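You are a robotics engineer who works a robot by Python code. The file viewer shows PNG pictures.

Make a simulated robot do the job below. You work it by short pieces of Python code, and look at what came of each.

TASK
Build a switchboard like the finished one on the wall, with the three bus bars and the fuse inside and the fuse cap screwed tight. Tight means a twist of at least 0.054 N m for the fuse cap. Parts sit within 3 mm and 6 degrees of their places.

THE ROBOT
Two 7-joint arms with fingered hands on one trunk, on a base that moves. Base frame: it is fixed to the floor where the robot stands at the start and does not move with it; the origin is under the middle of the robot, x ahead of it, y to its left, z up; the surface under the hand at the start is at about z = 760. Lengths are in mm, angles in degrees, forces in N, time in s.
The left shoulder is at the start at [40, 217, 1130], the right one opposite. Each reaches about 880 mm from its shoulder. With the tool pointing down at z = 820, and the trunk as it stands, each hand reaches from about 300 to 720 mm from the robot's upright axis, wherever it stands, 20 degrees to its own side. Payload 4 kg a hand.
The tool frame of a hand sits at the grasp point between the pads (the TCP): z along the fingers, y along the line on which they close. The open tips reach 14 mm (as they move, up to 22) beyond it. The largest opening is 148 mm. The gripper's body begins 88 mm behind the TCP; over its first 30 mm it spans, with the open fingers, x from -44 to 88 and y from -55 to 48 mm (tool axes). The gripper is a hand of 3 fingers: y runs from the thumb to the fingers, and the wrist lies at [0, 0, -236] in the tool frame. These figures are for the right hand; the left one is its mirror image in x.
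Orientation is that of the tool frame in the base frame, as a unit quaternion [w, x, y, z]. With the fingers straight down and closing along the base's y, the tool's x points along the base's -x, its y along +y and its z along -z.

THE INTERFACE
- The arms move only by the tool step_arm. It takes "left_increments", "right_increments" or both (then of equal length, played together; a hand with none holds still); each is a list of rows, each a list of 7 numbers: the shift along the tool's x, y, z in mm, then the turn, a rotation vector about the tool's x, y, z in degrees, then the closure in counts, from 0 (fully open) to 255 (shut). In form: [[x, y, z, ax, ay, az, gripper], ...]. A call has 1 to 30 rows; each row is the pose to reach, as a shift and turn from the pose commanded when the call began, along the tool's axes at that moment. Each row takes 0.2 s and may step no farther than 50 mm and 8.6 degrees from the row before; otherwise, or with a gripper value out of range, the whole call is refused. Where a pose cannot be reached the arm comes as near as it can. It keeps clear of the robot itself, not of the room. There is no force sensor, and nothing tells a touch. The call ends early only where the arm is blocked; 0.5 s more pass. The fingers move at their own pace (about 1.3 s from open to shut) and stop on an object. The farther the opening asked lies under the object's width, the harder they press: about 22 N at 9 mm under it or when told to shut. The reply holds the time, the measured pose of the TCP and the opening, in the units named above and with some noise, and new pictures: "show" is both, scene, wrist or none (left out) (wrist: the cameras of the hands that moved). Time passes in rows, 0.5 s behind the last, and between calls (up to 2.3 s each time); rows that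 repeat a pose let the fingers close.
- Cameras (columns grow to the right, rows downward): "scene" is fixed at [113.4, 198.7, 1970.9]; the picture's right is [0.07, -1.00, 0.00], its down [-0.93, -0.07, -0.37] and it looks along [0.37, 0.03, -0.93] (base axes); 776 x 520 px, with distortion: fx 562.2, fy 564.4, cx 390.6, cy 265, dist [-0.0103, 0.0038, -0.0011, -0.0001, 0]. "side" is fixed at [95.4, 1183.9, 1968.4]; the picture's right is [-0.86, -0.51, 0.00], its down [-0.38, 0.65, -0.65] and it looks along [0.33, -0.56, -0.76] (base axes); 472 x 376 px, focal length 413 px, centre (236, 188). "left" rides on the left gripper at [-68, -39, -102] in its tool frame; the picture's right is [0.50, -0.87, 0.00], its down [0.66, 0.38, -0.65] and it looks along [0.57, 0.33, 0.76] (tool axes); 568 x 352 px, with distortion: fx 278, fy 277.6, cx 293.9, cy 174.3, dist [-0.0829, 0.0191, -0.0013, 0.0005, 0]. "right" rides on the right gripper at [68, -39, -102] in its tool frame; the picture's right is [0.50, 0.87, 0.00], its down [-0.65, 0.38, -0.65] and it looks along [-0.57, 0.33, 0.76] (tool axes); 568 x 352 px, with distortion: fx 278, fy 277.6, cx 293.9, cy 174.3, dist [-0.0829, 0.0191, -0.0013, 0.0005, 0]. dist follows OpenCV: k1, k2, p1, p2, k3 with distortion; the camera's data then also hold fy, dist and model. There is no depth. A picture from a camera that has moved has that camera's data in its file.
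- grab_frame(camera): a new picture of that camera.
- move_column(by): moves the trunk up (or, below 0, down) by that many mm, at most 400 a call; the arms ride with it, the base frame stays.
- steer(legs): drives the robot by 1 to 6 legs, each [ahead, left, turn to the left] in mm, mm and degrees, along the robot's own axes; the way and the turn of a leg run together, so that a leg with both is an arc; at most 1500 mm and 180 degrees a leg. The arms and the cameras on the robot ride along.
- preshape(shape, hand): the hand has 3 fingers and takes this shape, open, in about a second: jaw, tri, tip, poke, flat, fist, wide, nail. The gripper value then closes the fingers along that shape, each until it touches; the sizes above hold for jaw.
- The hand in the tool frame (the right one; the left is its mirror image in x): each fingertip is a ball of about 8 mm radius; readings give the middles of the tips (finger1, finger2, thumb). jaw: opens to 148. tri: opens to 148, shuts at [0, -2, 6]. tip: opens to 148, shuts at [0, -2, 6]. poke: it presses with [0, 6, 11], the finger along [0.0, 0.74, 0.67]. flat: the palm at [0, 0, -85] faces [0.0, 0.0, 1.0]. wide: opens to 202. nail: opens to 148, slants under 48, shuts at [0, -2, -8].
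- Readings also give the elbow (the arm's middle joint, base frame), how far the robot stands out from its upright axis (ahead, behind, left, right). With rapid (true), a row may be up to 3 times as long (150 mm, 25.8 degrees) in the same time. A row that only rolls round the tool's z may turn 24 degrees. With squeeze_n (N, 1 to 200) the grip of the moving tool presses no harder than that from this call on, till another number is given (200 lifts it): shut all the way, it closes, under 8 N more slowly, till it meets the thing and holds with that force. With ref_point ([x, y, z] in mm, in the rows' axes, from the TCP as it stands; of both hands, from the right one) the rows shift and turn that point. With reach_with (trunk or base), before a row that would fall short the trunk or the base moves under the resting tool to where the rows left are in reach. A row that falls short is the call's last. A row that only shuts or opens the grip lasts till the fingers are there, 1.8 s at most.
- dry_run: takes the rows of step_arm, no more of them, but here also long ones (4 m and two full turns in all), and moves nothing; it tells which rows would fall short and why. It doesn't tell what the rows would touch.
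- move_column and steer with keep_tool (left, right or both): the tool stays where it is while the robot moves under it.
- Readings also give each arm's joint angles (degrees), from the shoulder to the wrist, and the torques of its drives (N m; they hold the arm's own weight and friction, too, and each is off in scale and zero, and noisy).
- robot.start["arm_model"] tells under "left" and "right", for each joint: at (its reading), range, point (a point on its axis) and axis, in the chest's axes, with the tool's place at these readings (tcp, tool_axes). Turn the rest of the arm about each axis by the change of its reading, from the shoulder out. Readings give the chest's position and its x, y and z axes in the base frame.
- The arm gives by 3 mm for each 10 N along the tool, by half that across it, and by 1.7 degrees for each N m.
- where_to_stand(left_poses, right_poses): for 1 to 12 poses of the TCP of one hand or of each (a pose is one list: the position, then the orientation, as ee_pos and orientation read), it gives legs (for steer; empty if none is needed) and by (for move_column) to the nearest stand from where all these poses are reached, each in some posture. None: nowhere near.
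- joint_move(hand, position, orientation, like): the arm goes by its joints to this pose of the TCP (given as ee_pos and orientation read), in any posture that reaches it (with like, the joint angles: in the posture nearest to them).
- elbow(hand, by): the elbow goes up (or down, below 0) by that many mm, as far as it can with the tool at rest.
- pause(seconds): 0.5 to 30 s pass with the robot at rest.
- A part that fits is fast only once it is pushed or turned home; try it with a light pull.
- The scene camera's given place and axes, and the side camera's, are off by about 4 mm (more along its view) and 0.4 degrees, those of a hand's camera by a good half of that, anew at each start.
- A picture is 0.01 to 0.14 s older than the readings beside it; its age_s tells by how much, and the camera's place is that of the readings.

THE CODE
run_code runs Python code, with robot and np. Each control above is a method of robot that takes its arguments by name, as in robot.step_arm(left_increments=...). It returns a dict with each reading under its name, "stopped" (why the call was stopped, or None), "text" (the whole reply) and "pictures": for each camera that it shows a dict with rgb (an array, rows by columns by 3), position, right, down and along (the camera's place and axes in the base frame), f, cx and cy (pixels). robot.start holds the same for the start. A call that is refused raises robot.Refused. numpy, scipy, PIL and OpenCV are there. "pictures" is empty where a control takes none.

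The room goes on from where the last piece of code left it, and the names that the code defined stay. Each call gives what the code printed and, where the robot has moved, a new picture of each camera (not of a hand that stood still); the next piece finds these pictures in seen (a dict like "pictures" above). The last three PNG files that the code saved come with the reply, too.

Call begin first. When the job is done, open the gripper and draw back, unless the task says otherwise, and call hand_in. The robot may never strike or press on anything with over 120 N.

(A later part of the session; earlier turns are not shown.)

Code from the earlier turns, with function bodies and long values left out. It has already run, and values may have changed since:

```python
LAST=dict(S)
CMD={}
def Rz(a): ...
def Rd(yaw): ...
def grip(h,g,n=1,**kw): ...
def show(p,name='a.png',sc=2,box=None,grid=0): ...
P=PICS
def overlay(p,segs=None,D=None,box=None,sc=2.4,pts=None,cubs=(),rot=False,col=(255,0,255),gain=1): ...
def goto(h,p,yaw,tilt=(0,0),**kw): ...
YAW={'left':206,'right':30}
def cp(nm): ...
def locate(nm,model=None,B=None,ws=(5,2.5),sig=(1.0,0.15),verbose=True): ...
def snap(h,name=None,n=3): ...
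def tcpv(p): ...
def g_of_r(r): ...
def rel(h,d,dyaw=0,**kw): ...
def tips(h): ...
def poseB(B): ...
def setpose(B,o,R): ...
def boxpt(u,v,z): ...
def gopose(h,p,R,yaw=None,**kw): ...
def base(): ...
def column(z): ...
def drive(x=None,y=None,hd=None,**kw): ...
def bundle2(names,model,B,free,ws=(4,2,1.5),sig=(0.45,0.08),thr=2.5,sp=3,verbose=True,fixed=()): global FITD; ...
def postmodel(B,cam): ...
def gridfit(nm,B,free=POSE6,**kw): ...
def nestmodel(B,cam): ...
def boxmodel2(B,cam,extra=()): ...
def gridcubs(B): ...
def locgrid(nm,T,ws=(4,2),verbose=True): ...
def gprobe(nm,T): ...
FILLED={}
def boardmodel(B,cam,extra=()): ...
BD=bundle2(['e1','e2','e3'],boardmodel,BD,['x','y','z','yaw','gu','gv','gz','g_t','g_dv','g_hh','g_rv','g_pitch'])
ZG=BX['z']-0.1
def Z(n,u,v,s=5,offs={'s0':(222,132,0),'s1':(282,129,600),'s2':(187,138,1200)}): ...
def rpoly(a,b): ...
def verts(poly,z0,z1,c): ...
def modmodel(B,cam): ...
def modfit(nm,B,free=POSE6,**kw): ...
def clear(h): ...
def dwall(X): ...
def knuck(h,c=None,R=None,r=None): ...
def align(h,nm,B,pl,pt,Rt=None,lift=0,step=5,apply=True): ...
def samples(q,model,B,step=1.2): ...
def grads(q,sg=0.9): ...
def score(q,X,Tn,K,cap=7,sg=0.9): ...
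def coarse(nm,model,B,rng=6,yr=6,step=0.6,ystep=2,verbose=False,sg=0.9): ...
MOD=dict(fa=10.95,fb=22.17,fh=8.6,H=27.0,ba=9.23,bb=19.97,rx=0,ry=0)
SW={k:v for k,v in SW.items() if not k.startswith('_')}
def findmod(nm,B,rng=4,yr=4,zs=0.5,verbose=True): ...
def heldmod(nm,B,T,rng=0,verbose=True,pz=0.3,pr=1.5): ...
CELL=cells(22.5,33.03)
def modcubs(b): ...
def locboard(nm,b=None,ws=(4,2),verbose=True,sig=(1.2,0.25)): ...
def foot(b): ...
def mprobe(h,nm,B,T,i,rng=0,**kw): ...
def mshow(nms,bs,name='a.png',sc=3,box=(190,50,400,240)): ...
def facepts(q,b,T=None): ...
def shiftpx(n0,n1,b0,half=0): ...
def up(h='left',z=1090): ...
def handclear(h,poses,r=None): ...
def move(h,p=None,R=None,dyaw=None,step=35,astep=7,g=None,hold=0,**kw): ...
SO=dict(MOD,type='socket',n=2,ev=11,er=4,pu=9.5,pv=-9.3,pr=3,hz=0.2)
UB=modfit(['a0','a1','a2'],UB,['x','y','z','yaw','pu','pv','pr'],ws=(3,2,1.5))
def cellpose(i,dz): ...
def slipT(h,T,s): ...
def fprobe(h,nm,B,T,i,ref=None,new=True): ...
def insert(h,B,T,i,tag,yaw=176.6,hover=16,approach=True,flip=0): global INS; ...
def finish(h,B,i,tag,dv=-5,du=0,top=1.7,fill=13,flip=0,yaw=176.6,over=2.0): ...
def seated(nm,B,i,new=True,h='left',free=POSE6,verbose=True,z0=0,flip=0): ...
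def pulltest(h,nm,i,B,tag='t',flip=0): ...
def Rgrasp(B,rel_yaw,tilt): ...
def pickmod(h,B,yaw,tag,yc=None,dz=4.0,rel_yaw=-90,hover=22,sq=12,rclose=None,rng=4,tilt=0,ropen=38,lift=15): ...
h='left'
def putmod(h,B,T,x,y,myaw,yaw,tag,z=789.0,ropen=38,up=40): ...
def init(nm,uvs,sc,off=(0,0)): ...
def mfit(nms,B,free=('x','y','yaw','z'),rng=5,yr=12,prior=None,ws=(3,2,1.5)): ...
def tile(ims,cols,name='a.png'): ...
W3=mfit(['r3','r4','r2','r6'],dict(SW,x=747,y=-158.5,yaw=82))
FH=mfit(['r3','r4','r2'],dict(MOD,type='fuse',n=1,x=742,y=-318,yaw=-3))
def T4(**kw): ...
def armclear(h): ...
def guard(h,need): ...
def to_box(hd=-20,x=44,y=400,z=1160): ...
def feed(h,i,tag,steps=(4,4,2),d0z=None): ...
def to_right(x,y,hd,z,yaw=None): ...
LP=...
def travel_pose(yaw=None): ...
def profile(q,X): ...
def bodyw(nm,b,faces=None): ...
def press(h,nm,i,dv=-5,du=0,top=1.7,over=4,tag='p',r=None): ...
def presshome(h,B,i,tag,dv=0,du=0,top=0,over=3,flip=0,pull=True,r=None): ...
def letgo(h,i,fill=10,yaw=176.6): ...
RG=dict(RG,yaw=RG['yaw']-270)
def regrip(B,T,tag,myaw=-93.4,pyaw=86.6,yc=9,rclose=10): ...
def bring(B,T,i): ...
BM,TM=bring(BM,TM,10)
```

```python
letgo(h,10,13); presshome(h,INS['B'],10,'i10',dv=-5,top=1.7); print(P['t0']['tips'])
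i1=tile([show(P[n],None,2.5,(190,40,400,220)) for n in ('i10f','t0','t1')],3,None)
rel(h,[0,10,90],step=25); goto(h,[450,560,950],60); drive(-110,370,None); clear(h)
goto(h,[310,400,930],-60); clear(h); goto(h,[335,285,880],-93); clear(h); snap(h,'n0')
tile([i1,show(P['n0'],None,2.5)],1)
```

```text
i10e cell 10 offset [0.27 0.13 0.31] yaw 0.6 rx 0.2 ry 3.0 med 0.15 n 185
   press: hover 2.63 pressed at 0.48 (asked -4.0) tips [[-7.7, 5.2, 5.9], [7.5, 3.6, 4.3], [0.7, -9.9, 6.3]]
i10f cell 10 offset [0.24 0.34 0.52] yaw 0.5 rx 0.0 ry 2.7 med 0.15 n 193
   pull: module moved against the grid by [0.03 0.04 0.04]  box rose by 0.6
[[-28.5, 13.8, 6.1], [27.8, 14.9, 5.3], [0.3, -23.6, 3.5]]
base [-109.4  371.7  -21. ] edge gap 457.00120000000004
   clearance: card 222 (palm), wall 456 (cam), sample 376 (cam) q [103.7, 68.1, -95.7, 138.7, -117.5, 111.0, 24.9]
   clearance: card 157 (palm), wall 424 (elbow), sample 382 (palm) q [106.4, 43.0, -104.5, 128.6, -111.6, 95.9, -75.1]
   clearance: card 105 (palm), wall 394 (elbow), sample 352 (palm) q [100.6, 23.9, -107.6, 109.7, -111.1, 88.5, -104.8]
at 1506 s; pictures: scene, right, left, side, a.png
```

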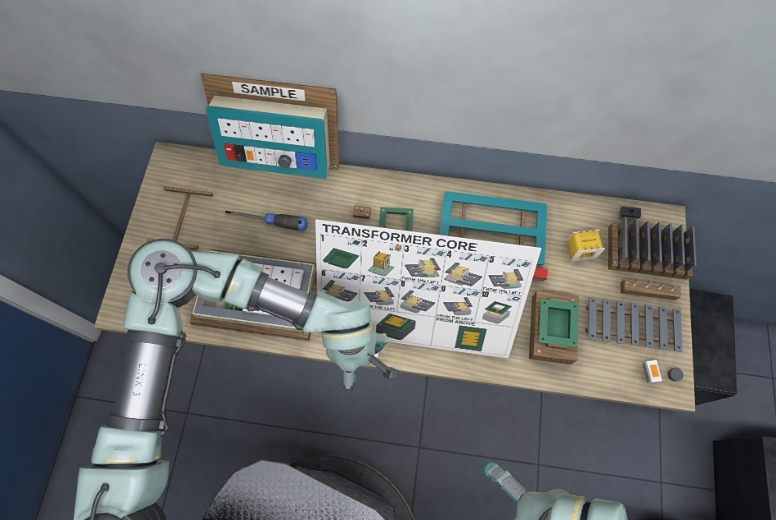

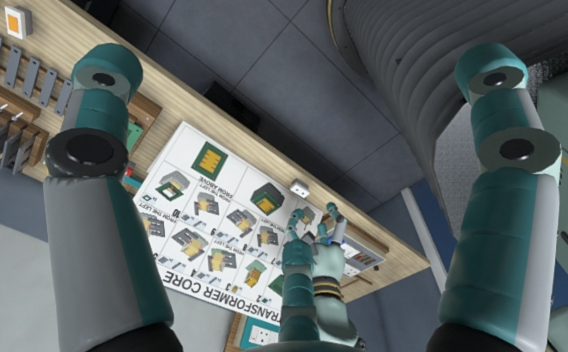

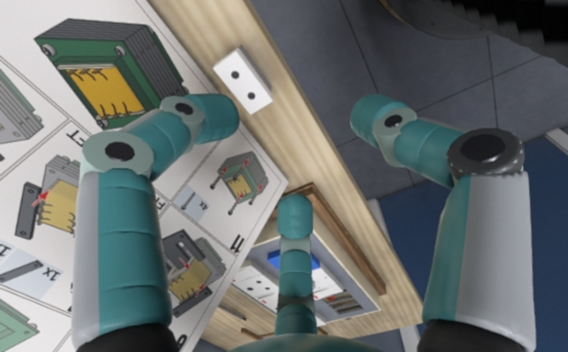

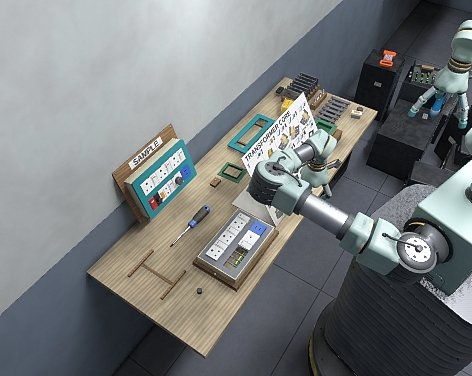

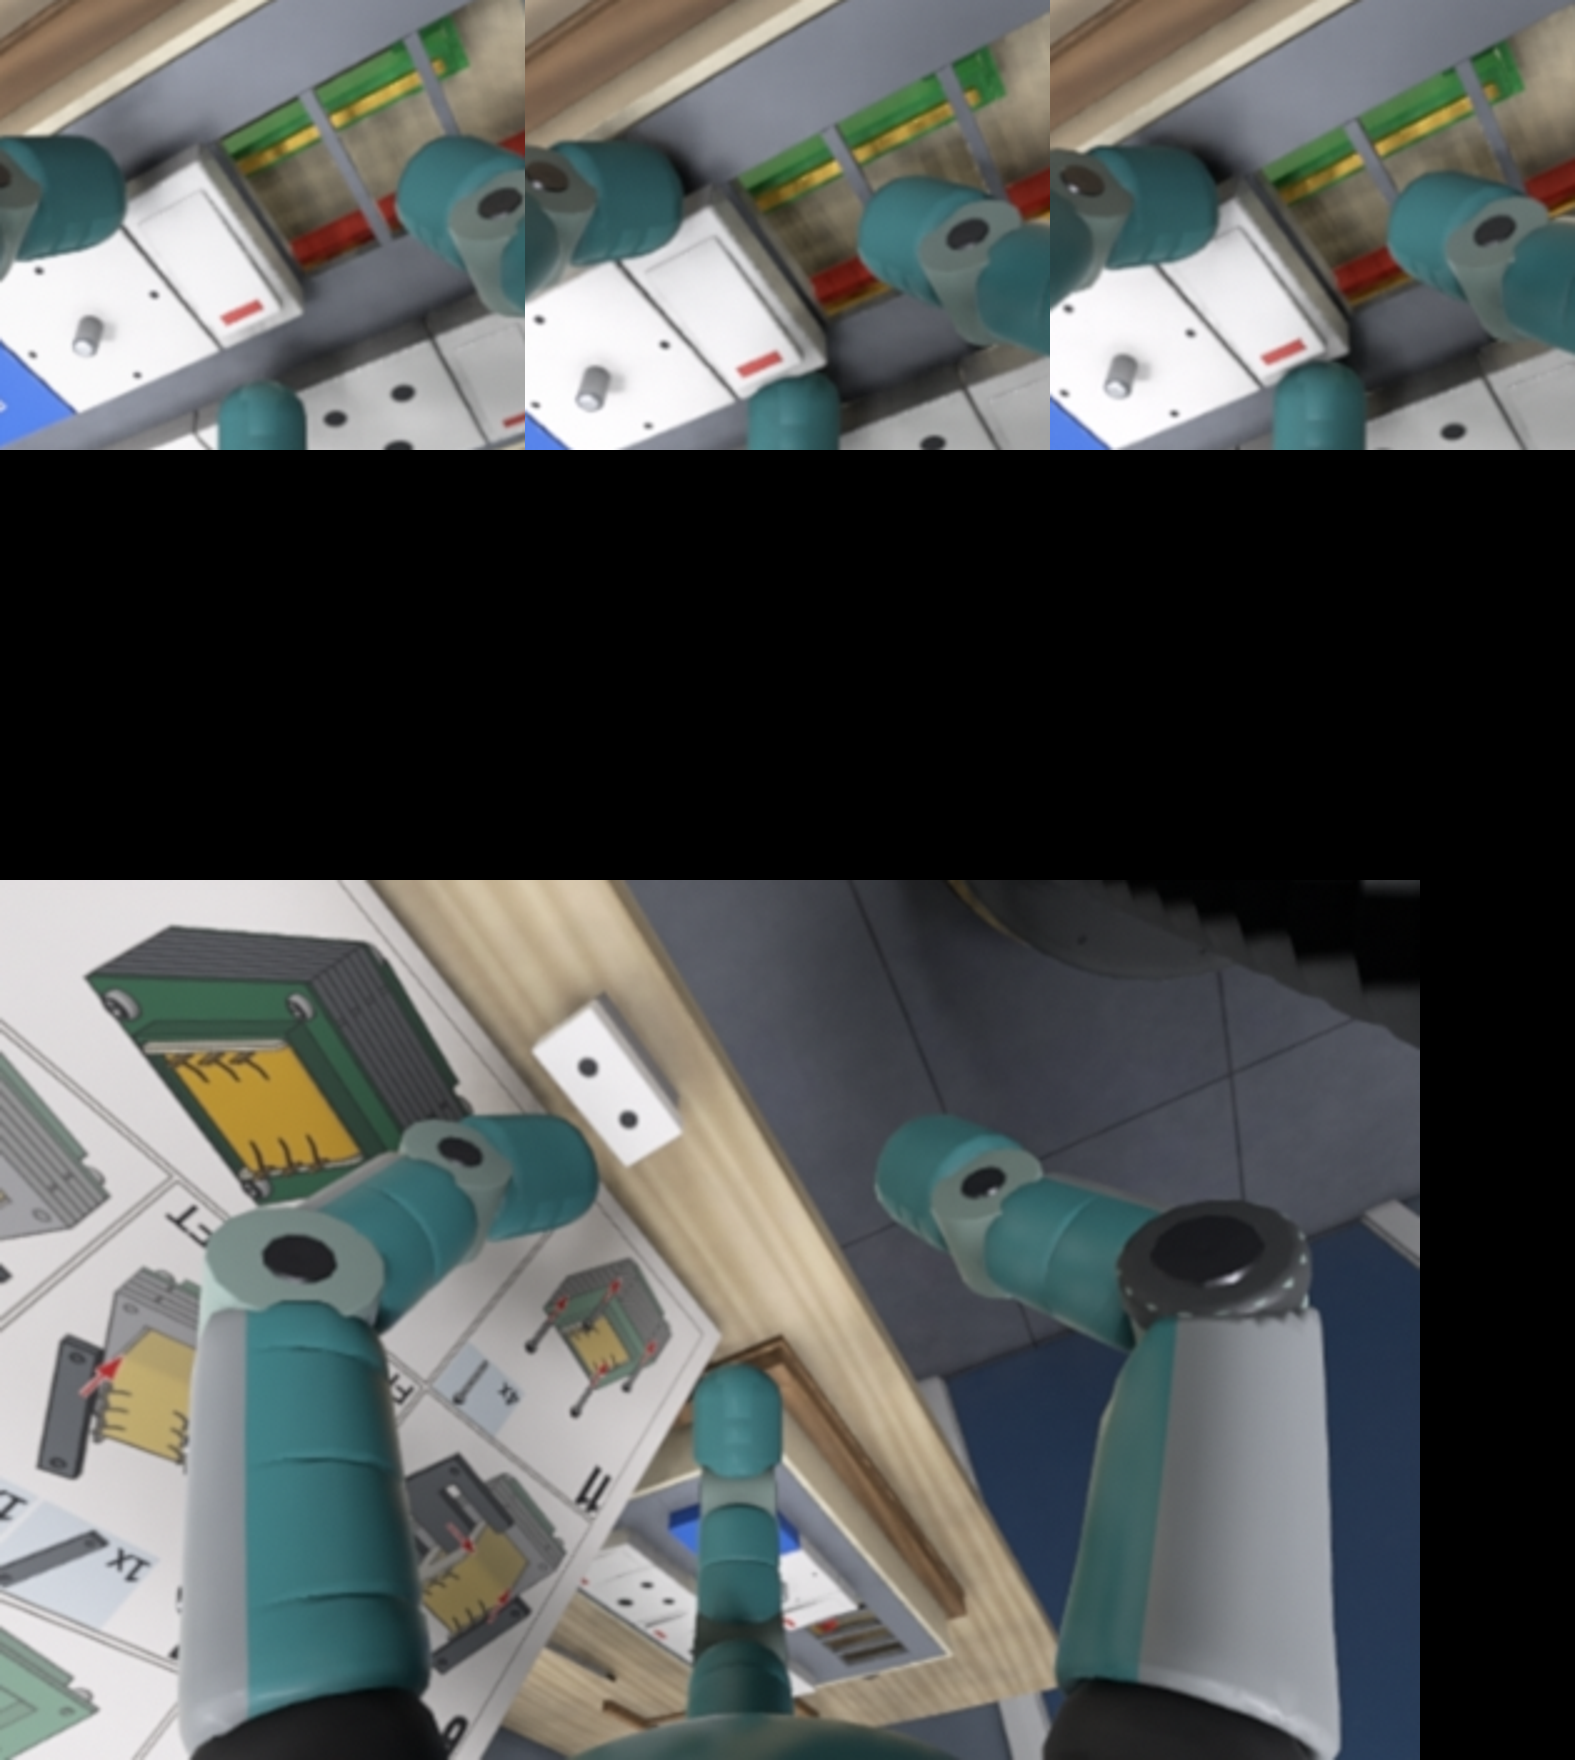

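```python
print(init('n0',np.array([(532,1047),(590,1002),(682,1130),(627,1166)])-(0,880),2.5)[:2])
c=init('n0',np.array([(532,1047),(590,1002),(682,1130),(627,1166)])-(0,880),2.5)[0]
PN=mfit(['n0'],dict(MOD,type='pin2',n=1,pv=9.5,pr=3.0,hz=0.2,x=c[0],y=c[1],yaw=-3),free=('x','y','yaw','z','pv','pr'),rng=3,prior=dict(z=0.7))
print(handclear(h,[(np.array([PN['x']-9,PN['y'],791.5]),Rgrasp(PN,-90,0))]))
goto(h,[PN['x']-15,PN['y'],850],-93)
BM,TM=pickmod(h,PN,-93,'pn',yc=9,rclose=10,sq=10)
```

```text
(array([365.77, 266.45, 789.5 ]), np.float64(-179.2882172559084))
fit n [261] med [0.14] x=366.50(0.13) y=266.87(0.10) yaw=-0.81(0.15) z=789.42(0.36) pv=9.56(0.12) pr=2.75(0.10)
{'card': (14.9, 'knuck'), 'wall': (416.7, 'palm'), 'sample': (319.7, 'palm')}
   clearance: card 51 (palm), wall 389 (elbow), sample 321 (palm) q [93.1, 20.7, -110.5, 100.8, -115.1, 83.3, -104.4]
fit n [342] med [0.13] x=365.64(0.06) y=266.45(0.07) yaw=-0.95(0.10) z=788.98(0.17)
   grasp error [ 0.8   0.54 -0.94] med 0.14
   clearance: card 38 (palm), wall 389 (elbow), sample 319 (palm) q [90.5, 19.6, -111.6, 99.0, -116.5, 81.6, -104.1]
  w 29.6 tips [[-25.8, 13.2, 5.1], [28.1, 15.2, 5.9], [-0.3, -9.0, 3.5]] r [28.98 31.95  9.  ] tcp-cmd [ 0.3  -0.54  0.77]
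   in tool: o [0.49 7.5  0.62] rot [-0.55  2.14 89.01]
fit n [212] med [0.17] x=365.55(0.07) y=267.62(0.08) z=804.78(0.15) yaw=-2.19(0.12) rx=0.03(0.16) ry=1.39(0.17)
   in tool: o [0.61 7.46 0.81] rot [-0.34  1.31 88.98]
at 1518 s; pictures: scene, left, side, a.png
```

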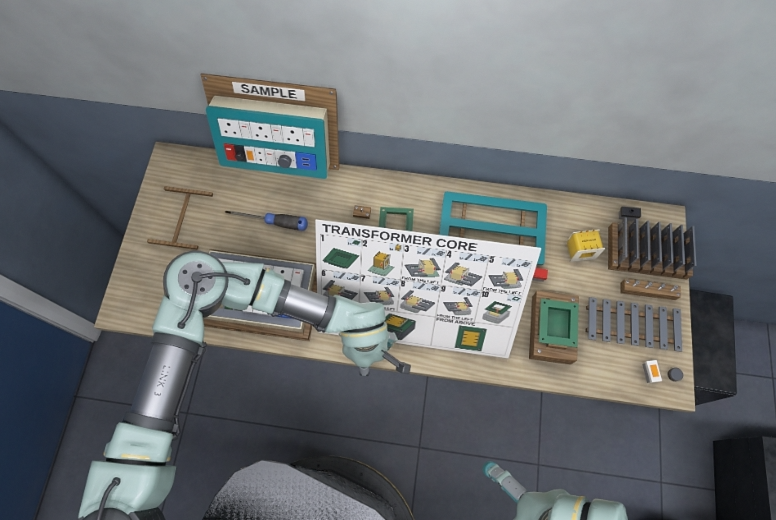

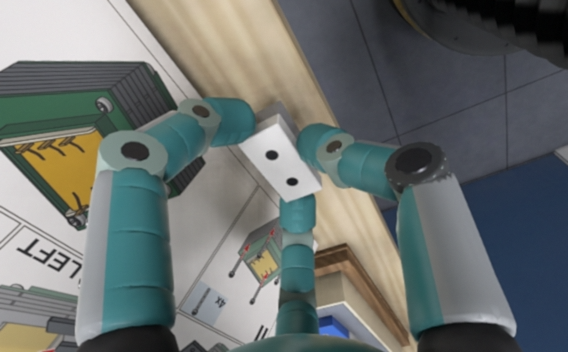

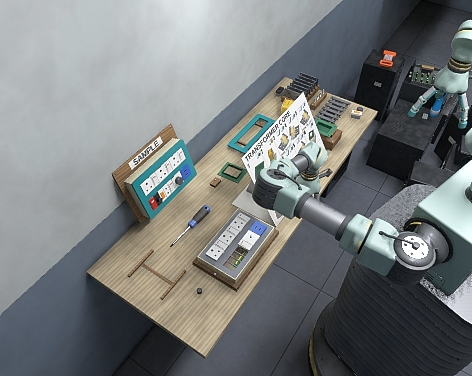

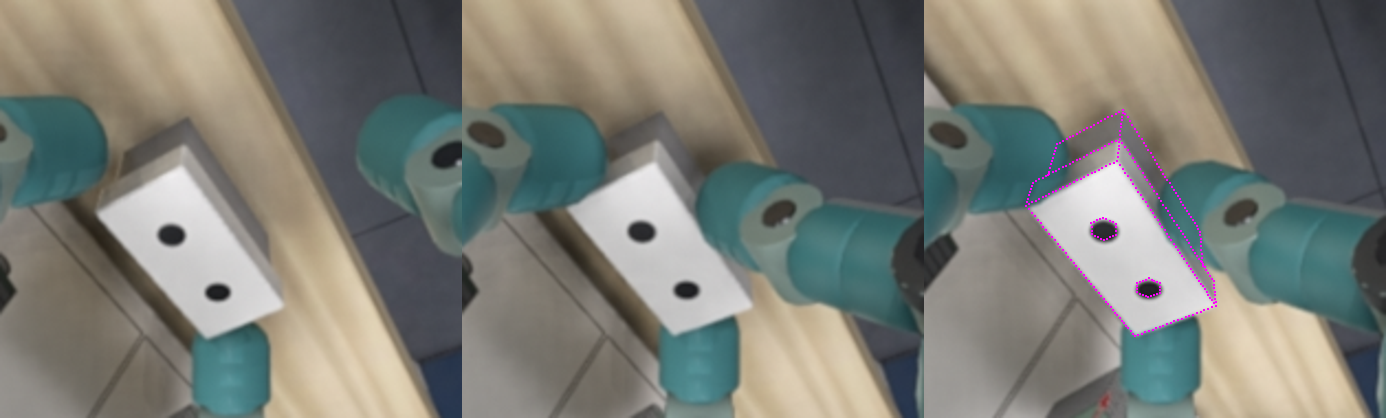

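```python
rel(h,[0,0,100],step=25); goto(h,[370,420,920],-40); goto(h,[430,540,920],100); clear(h)
BM,TM=bring(BM,TM,9)
ok=insert(h,BM,TM,9,'i9'); print(ok)
if ok:
    letgo(h,9,10); presshome(h,INS['B'],9,'i9'); print(P['t0']['tips'])
    tile([show(P[n],None,2.5,(190,40,400,220)) for n in ('i9f','t0','t1')],3,'b.png')
```

```text
clearance: card 143 (palm), wall 361 (palm), sample 272 (palm) q [99.6, 63.5, -98.0, 110.7, -120.6, 107.6, 42.9]
   clearance: card 159 (palm), wall 342 (palm), sample 249 (palm) q [89.4, 66.0, -88.2, 105.5, -126.1, 111.2, 110.4]
fit n [237] med [0.34] x=450.77(0.11) y=564.52(0.10) z=899.21(0.23) yaw=-94.34(0.12) rx=-0.43(0.18) ry=2.60(0.16)
   in tool: o [0.79 8.48 1.6 ] rot [-0.29  2.5  89.18]
  w 28.3 tips [[-27.1, 13.6, 5.5], [28.3, 15.3, 6.5], [0.3, -10.0, 4.8]] r [30.32 32.17 10.  ] tcp-cmd [-0.36  0.57  0.9 ]
   clearance: card 144 (palm), wall 341 (palm), sample 234 (palm) q [82.6, 65.6, -88.4, 105.2, -124.2, 100.6, 116.6]
fit n [234] med [0.28] x=449.94(0.07) y=552.68(0.07) z=850.54(0.12) yaw=-93.27(0.12) rx=0.13(0.17) ry=-1.48(0.15)
   in tool: o [0.56 8.35 1.4 ] rot [ 0.05  1.01 89.2 ]
i9a vis-cmd [0.32 1.74 1.4 ] foot [ 0.88  1.64 17.61] yaw 0.1 rx 0.3 ry -1.5 slip px [0. 0.] cc 1.00
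   servo: err (box axes) [ 0.18  1.51 13.1 ] rot to go [-0.26  1.51 -0.09]
i9b vis-cmd [0.59 1.09 0.68] foot [ 0.41 -0.72  3.84] yaw 0.1 rx 0.0 ry -0.4 slip px [ 0.   -0.17] cc 0.88
i9c vis-cmd [0.55 1.07 1.32] foot [-0.03  0.03  2.14] yaw 0.1 rx -0.0 ry -0.4 slip px [ 0.   -0.08] cc 0.88
i9d0 vis-cmd [-0.32  1.04  1.44] foot [-0.83 -0.06 -0.23] yaw 0.1 rx -0.0 ry -0.4 slip px [-0.08 -0.08] cc 0.87
i9d1 vis-cmd [0.06 1.22 0.89] foot [ 0.04  0.15 -2.79] yaw 0.1 rx -0.0 ry -0.4 slip px [-0.08 -0.08] cc 0.87
i9d2 vis-cmd [0.41 1.41 0.8 ] foot [ 0.45  0.32 -6.88] yaw 0.1 rx -0.1 ry -0.4 slip px [-0.17  0.08] cc 0.83
i9d3 vis-cmd [0.94 1.53 0.97] foot [  0.51   0.15 -10.72] yaw 0.1 rx -0.1 ry -0.3 slip px [ 0.08 -0.17] cc 0.86
i9d4 vis-cmd [0.6  1.17 1.77] foot [  0.01   0.2  -11.91] yaw 0.2 rx -0.0 ry -0.4 slip px [0.33 0.58] cc 0.83
True
i9e cell 9 offset [-0.24 -0.22  1.29] yaw -0.1 rx -0.6 ry 2.5 med 0.17 n 197
   press: hover 4.12 pressed at 0.8 (asked -4.0) tips [[-8.1, 3.9, 5.9], [7.8, 4.3, 6.4], [-0.6, -9.5, 6.2]]
i9f cell 9 offset [-0.02  0.12  1.3 ] yaw -0.1 rx -0.8 ry 2.5 med 0.17 n 198
   pull: module moved against the grid by [ 0.08  0.11 -0.06]  box rose by -0.7
[[-27.8, 15.0, 5.3], [28.7, 14.9, 6.3], [0.2, -27.0, 4.9]]
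at 1579 s; pictures: scene, left, side, a.png, b.png
```

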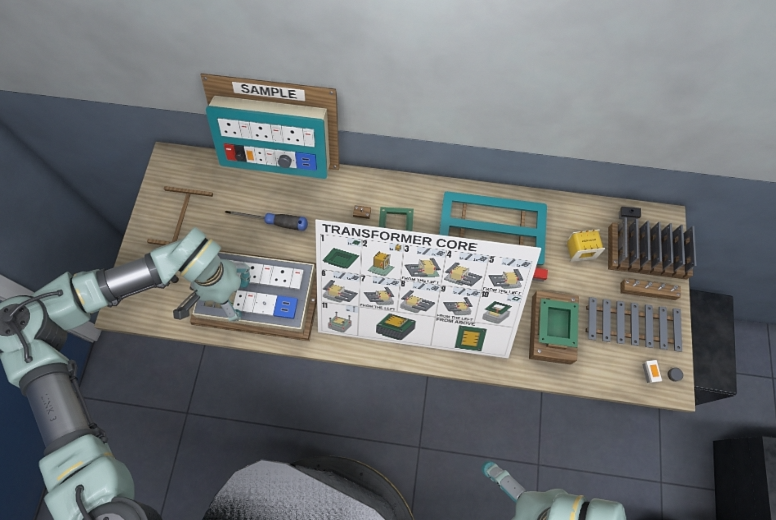

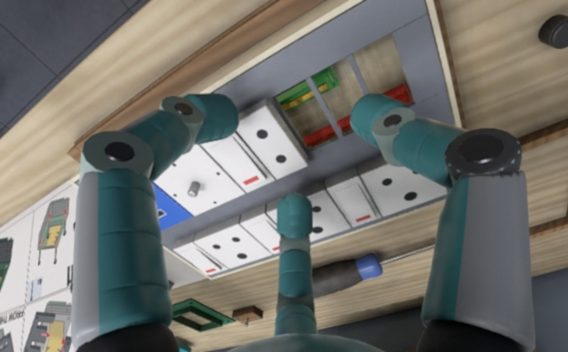

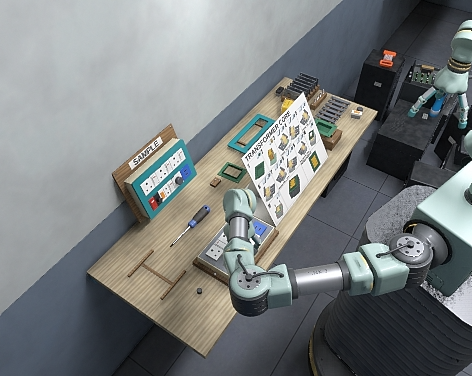

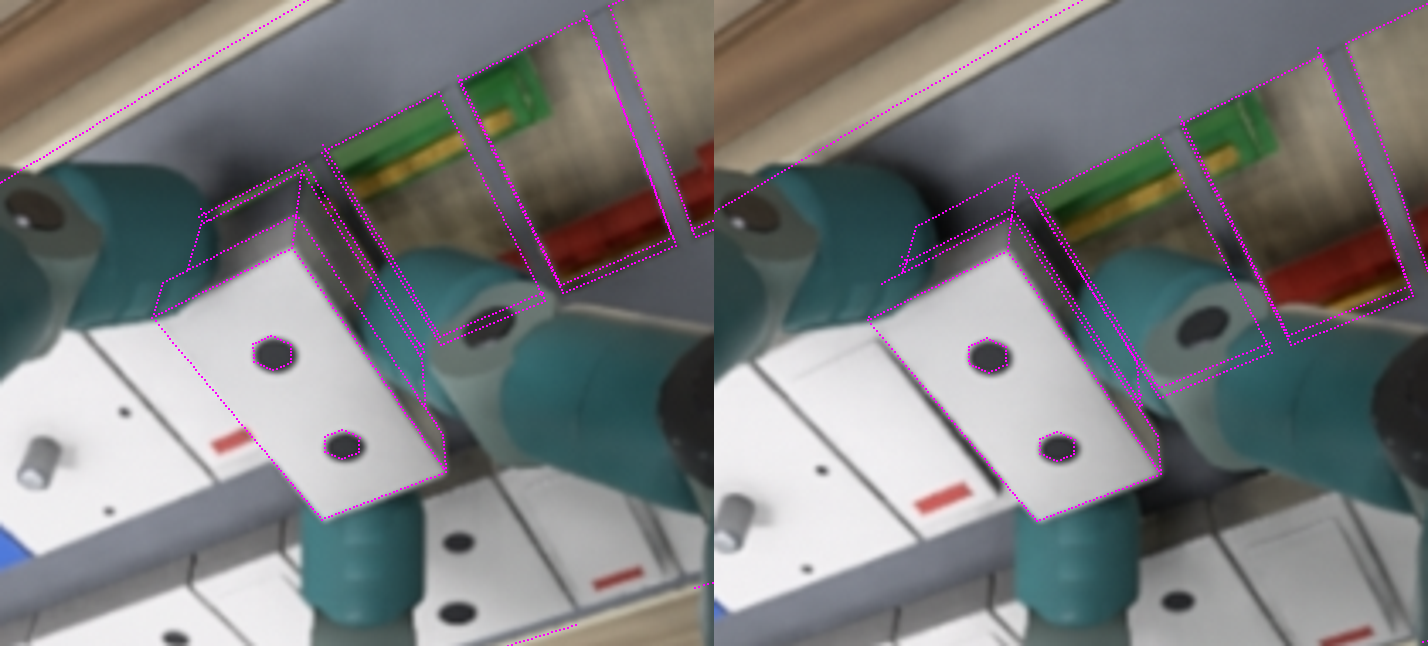

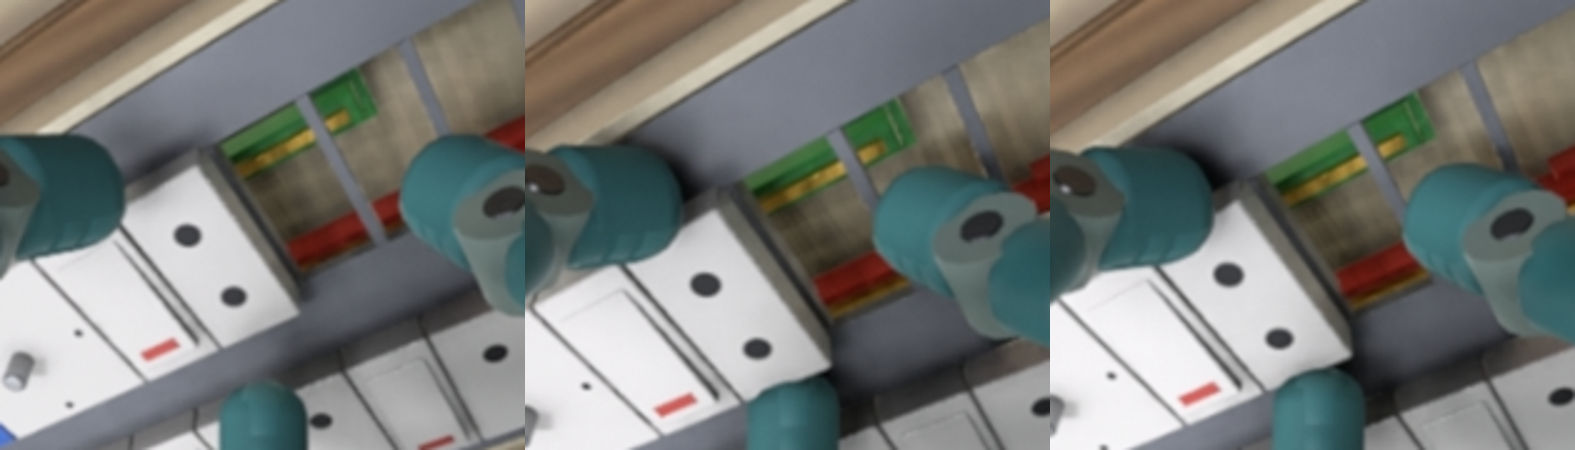

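```python
def to_right(x,y,hd,z,yaw=None):
    h='left'; dz=z-LAST['chest position'][2]; b=base(); p=np.array([b[0],b[1],0])+Rz(b[2])@np.array([385,335,1105.-dz])
    if CMD[h][0][2]<900: rel(h,[0,10,900-CMD[h][0][2]],step=25)
    goto(h,p,YAW[h] if yaw is None else yaw); column(z)
    if CMD[h][0][2]<1090: rel(h,[0,0,1100-CMD[h][0][2]])
    drive(x,y,hd); clear(h); print(CMD[h][0],YAW[h])
to_right(-170,-235,-38,1240,yaw=150)
goto(h,[365,-320,980],170); clear(h); guard(h,60); goto(h,[365,-375,850],180); clear(h); snap(h,'k0'); goto(h,[368,-331,840],190.4); clear(h); guard(h,50)
assert LAST['left_joint angles'][6]<165
BM,TM=pickmod(h,LP,190.4,'lp',yc=9,rclose=10,sq=10); show(P['k0'],'b.png',5,(200,50,400,220))
```

```text
base [-152.7 -230.5  -37.2] edge gap 454.534
   clearance: card 227 (palm), wall 389 (palm), sample 483 (elbow) q [102.8, 67.1, -86.6, 121.6, -121.1, 124.3, 92.8]
[ 356.  -202.2 1096.2] 133.3318851902583
   clearance: card 151 (elbow), wall 352 (elbow), sample 505 (elbow) q [82.0, 48.6, -82.7, 110.4, -132.4, 114.0, 141.1]
   clearance: card 117 (elbow), wall 364 (elbow), sample 538 (elbow) q [66.8, 38.1, -82.5, 96.3, -141.0, 102.5, 152.8]
   clearance: card 110 (elbow), wall 369 (palm), sample 508 (elbow) q [62.7, 44.1, -79.8, 101.0, -142.7, 102.2, 161.9]
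   clearance: card 108 (elbow), wall 368 (palm), sample 511 (elbow) q [60.4, 43.0, -80.9, 98.1, -143.0, 98.2, 162.5]
fit n [392] med [0.11] x=371.10(0.08) y=-340.02(0.04) yaw=-79.82(0.09) z=789.63(0.15)
   grasp error [-0.11 -0.49  0.92] med 0.12
   clearance: card 107 (elbow), wall 368 (palm), sample 513 (elbow) q [57.9, 42.3, -80.5, 95.9, -143.7, 95.4, 162.5]
  w 30.8 tips [[-27.0, 12.8, 6.1], [28.1, 14.8, 5.0], [0.2, -10.5, 3.6]] r [29.88 31.76 10.5 ] tcp-cmd [-0.03  1.26  3.06]
   in tool: o [0.35 6.79 2.09] rot [ 0.13  2.36 89.33]
fit n [273] med [0.19] x=369.52(0.09) y=-335.84(0.05) z=804.58(0.15) yaw=-80.75(0.12) rx=0.09(0.15) ry=2.34(0.17)
   in tool: o [0.15 6.87 1.77] rot [ 0.17  2.63 88.95]
at 1604 s; pictures: scene, right, left, side, a.png, b.png
```

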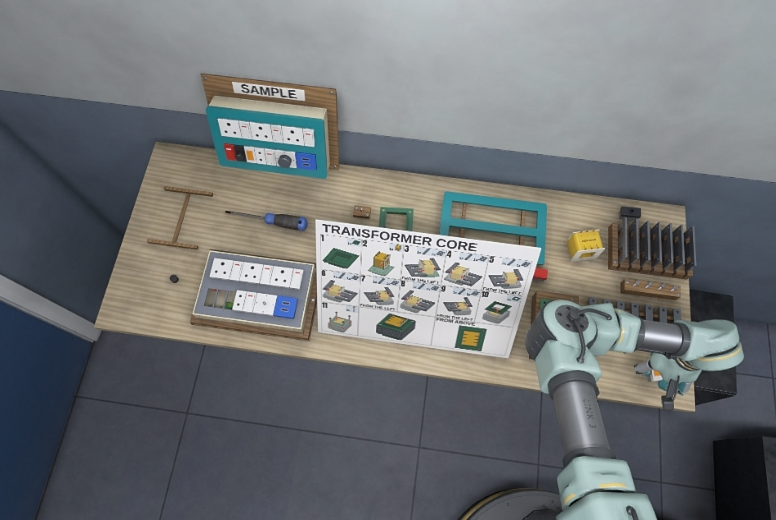

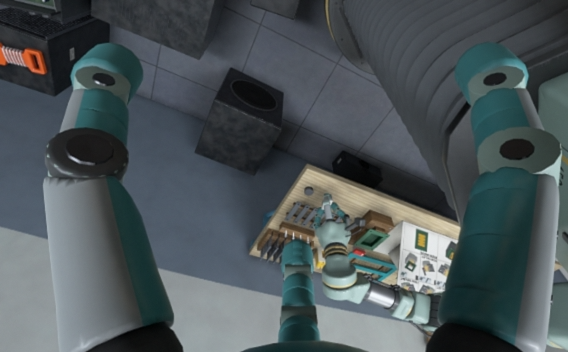

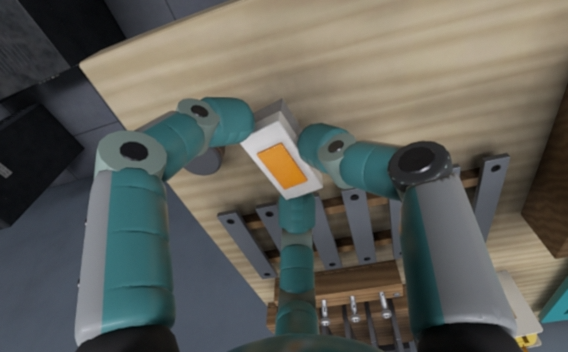

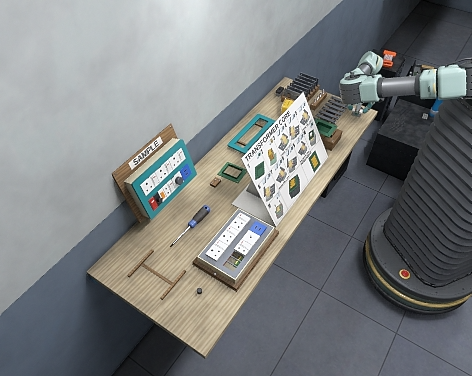

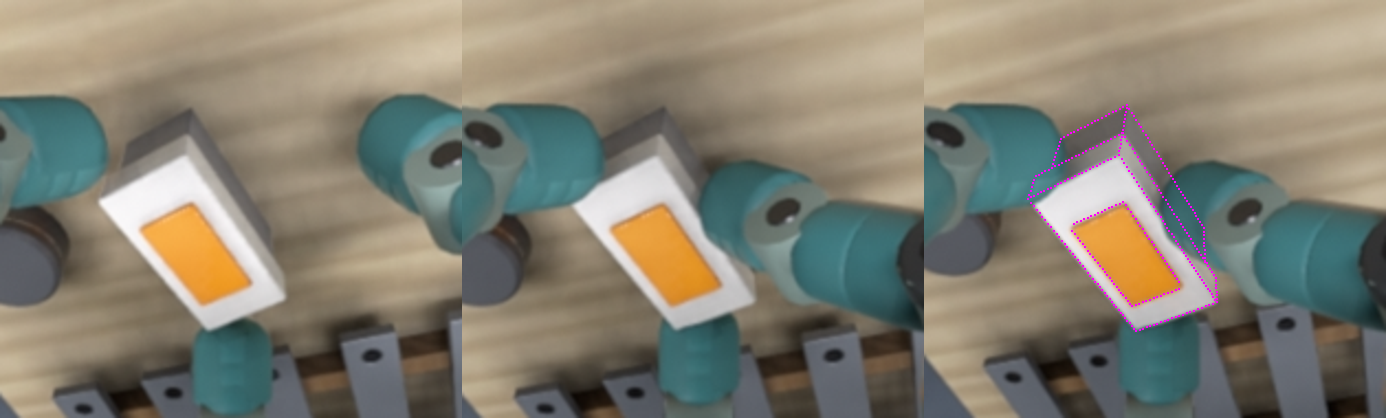

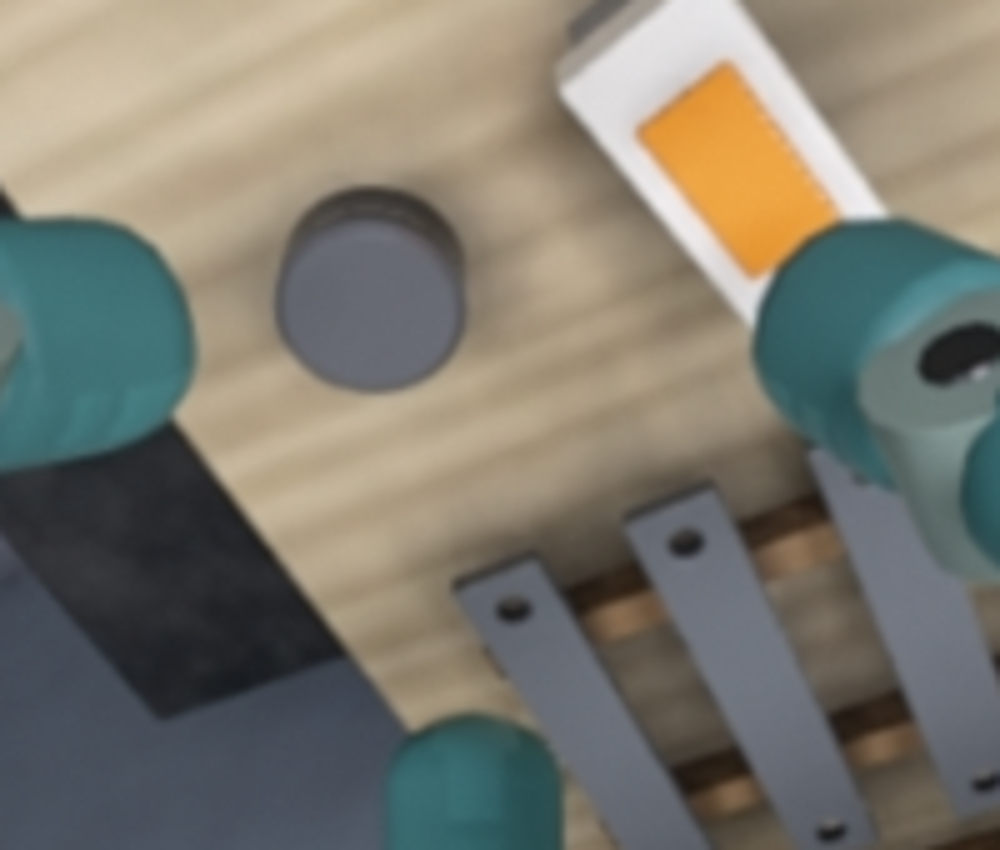

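```python
TYPES={0:SO,1:SW,2:SO,3:SW,4:SO,5:SW,9:PN,10:SW,11:RG,12:UB,8:LP,7:FH}
ZS=[0.85]
def boardmodel2(B,cam,extra=(),skip=()):
    s,k,c=boardmodel(B,cam,()); S=[s]; K=list(k); C=[]
    o,R=poseB(dict(B,rx=0,ry=0))
    for i in FILLED:
        u,v,n=CELL[i]; b=setpose(dict(TYPES[i],body=0,occ=[]),o+R@np.array([u,v,ZG-BD['z']+MOD['fh']+B.get('zs',ZS[0])]),R)
        s2,k2,c2=modmodel(b,cam); loc=(s2-poseB(b)[0])@R
        # keep marks, holes, and the top edges that face along v
        keep=np.array([x is not None and (l[:,2].min()>0.05 or (np.abs(l[:,2]).max()<0.05 and abs(l[0,1]-l[1,1])<0.1)) for x,l in zip(k2,loc)])
        if i not in skip: S.append(s2[keep]); K+=[x for x,m in zip(k2,keep) if m]
        C+=c2
    return np.concatenate(S),K,C+list(extra)
def locboard2(nm,b=None,ws=(4,2),verbose=True,sig=(1.2,0.25)):
    P[nm].pop('dx',None); ex=modcubs(b) if b else []
    locate(nm,lambda B,cam: boardmodel2(B,cam,ex),BD,ws=ws,verbose=verbose,sig=sig)
locboard1=locboard
for nm in ('i9e','i9f','t0'):
    locboard1(nm,None,verbose=False); d1=P[nm]['dx'].copy(); locboard2(nm,None,verbose=False); print(nm,d1,P[nm]['dx'])
q=cp('i9f'); s,k,c=boardmodel2(BD,q['position']); overlay(q,s[[x is not None for x in k]],None,(130,0,480,300),4.5,cubs=c).save('a.png')
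```

```text
(nm, model=None, B=None, ws=(5, 2.5), sig=(1.0, 0.15), verbose=True)
i9e [ 0.88 -0.55 -0.25 -0.05 -0.01  0.02] [ 0.9  -0.57 -0.49 -0.01 -0.03  0.03]
i9f [ 0.96 -0.7  -0.49  0.04 -0.11 -0.01] [ 0.98 -0.63 -0.67 -0.01 -0.12 -0.04]
t0 [ 1.04 -0.77 -1.22  0.03  0.    0.01] [ 1.07 -0.7  -1.41 -0.01 -0.06 -0.01]
at 1604 s; pictures: a.png
```

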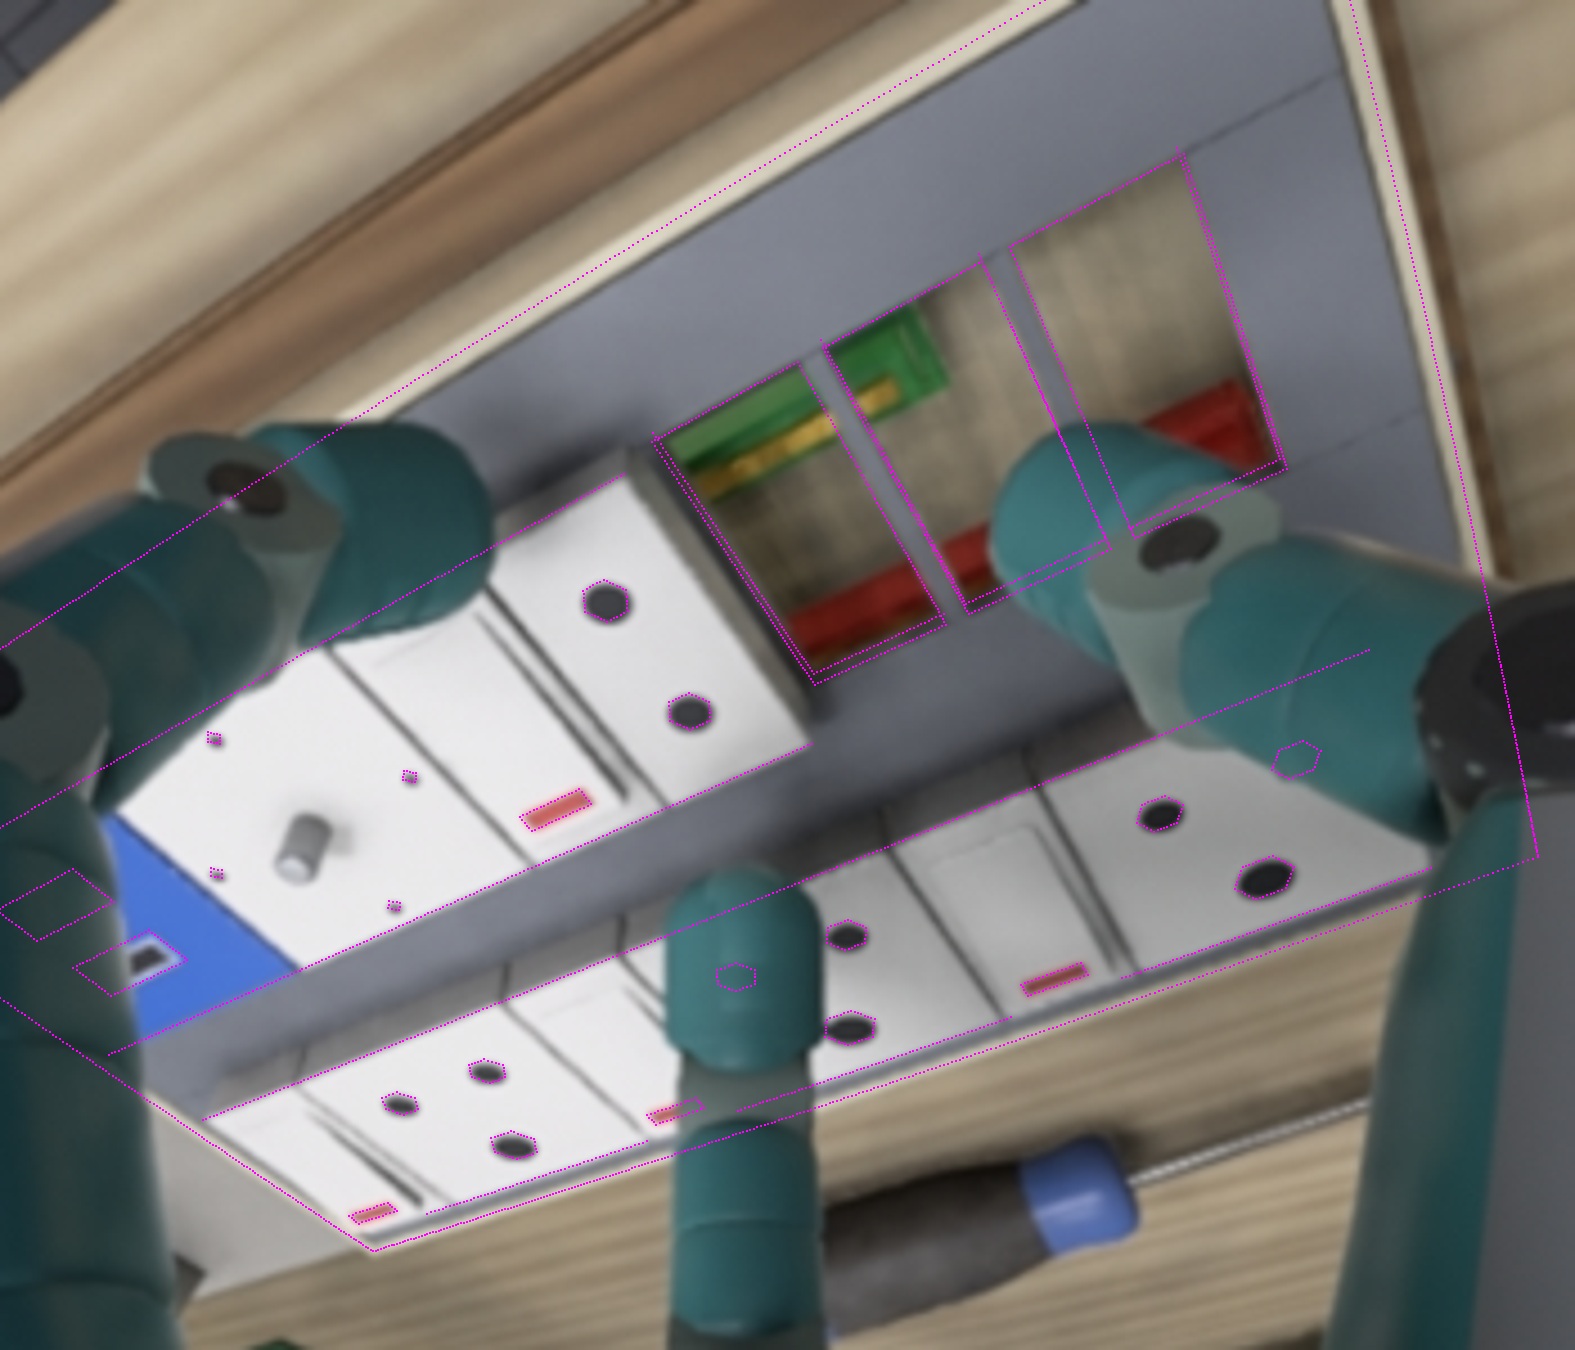

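```python
SKIP=set()
def locboard(nm,b=None,ws=(4,2),verbose=True,sig=(1.2,0.25)):
    P[nm].pop('dx',None); ex=modcubs(b) if b else []
    locate(nm,lambda B,cam: boardmodel2(B,cam,ex,SKIP),BD,ws=ws,verbose=verbose,sig=sig)
def domod(BM,TM,i,fill=10,**kw):
    SKIP.clear(); SKIP.add(i); tag='i%d'%i
    BM,TM=bring(BM,TM,i)
    if TM[0][1]<1.5: print('grip crept'); return False
    ok=insert(h,BM,TM,i,tag); print(ok)
    if ok:
        letgo(h,i,fill); presshome(h,INS['B'],i,tag,**kw); print(P['t0']['tips'])
        tile([show(P[n],None,2.5,(190,40,400,220)) for n in (tag+'f','t0','t1')],3,'b.png'); SKIP.clear()
    return ok
rel(h,[0,0,70],step=25); goto(h,[365,-300,980],170); travel_pose(150); to_box(x=-30,y=400)
domod(BM,TM,8,12,top=2.4)
```

```text
clearance: card 225 (palm), wall 380 (palm), sample 483 (elbow) q [103.2, 66.5, -85.9, 119.3, -122.3, 126.5, 106.6]
base [-31.8 404.6 -19. ] edge gap 381.90160000000003
   clearance: card 239 (palm), wall 343 (palm), sample 307 (palm) q [103.3, 66.4, -86.0, 119.3, -122.3, 126.6, 106.5]
[ 450.9  592.1 1102.4] 167.94003031290313
   clearance: card 206 (palm), wall 342 (palm), sample 284 (palm) q [103.3, 66.4, -86.2, 119.2, -122.3, 126.4, 106.6]
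   clearance: card 181 (palm), wall 341 (palm), sample 248 (palm) q [83.1, 68.2, -86.2, 122.1, -128.2, 108.1, 124.8]
fit n [272] med [0.37] x=451.50(0.10) y=588.18(0.09) z=897.74(0.20) yaw=-94.46(0.13) rx=-0.50(0.18) ry=1.63(0.16)
   in tool: o [0.62 7.5  2.6 ] rot [-0.32  1.78 89.07]
  w 30.8 tips [[-26.5, 14.0, 5.4], [27.8, 14.0, 5.3], [0.2, -10.5, 3.6]] r [29.97 31.13 10.5 ] tcp-cmd [-0.09  1.71  0.8 ]
   clearance: card 163 (palm), wall 343 (palm), sample 236 (palm) q [74.9, 66.8, -85.9, 121.2, -130.6, 99.3, 130.7]
fit n [261] med [0.34] x=450.54(0.07) y=574.29(0.06) z=848.16(0.12) yaw=-93.54(0.12) rx=0.08(0.16) ry=-0.13(0.16)
   in tool: o [0.56 7.47 2.44] rot [-0.35  1.8  89.06]
i8a vis-cmd [ 0.82  0.73 -1.31] foot [ 0.87  0.76 14.87] yaw -0.1 rx 0.2 ry -0.2 slip px [0. 0.] cc 1.00
   servo: err (box axes) [ 0.8   0.67 10.37] rot to go [-0.2   0.15  0.09]
i8b vis-cmd [ 0.61  0.96 -1.97] foot [-0.29  0.13  3.81] yaw -0.1 rx -0.4 ry 0.2 slip px [0.08 0.17] cc 0.77
i8c vis-cmd [ 0.55  1.19 -2.12] foot [-0.14  0.02  1.34] yaw -0.1 rx -0.4 ry 0.2 slip px [ 0.   -0.17] cc 0.74
i8d0 vis-cmd [ 0.79  1.17 -1.35] foot [ 0.14  0.09 -0.39] yaw -0.1 rx -0.4 ry 0.2 slip px [ 0.17 -0.08] cc 0.76
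i8d1 vis-cmd [ 0.57  1.3  -1.8 ] foot [-0.32  0.07 -2.84] yaw -0.1 rx -0.4 ry 0.2 slip px [ 0.34 -0.33] cc 0.84
i8d2 vis-cmd [ 0.16  1.   -1.49] foot [-0.46 -0.28 -6.53] yaw -0.1 rx -0.3 ry 0.2 slip px [ 0.16 -0.34] cc 0.80
i8d3 vis-cmd [ 0.28  1.06 -1.6 ] foot [ -0.11  -0.26 -10.64] yaw -0.1 rx -0.4 ry 0.2 slip px [ 0.08 -0.58] cc 0.82
i8d4 vis-cmd [ 0.49  0.95 -1.23] foot [  0.17  -0.28 -12.27] yaw -0.1 rx -0.4 ry 0.2 slip px [ 0.   -0.67] cc 0.82
True
i8e cell 8 offset [-0.19 -0.08  0.75] yaw 0.2 rx -0.5 ry 2.0 med 0.22 n 246
   press: hover 3.08 pressed at -0.43 (asked -4.0) tips [[-8.3, 4.1, 4.7], [7.5, 3.9, 5.5], [-0.2, -9.3, 5.7]]
i8f cell 8 offset [0.03 0.17 0.85] yaw 0.2 rx -0.5 ry 2.1 med 0.23 n 245
   pull: module moved against the grid by [0.03 0.03 0.  ]  box rose by 0.3
[[-26.9, 15.0, 5.2], [28.7, 15.5, 5.2], [-0.2, -26.1, 3.1]]
at 1667 s; pictures: scene, right, left, side, a.png, b.png
```

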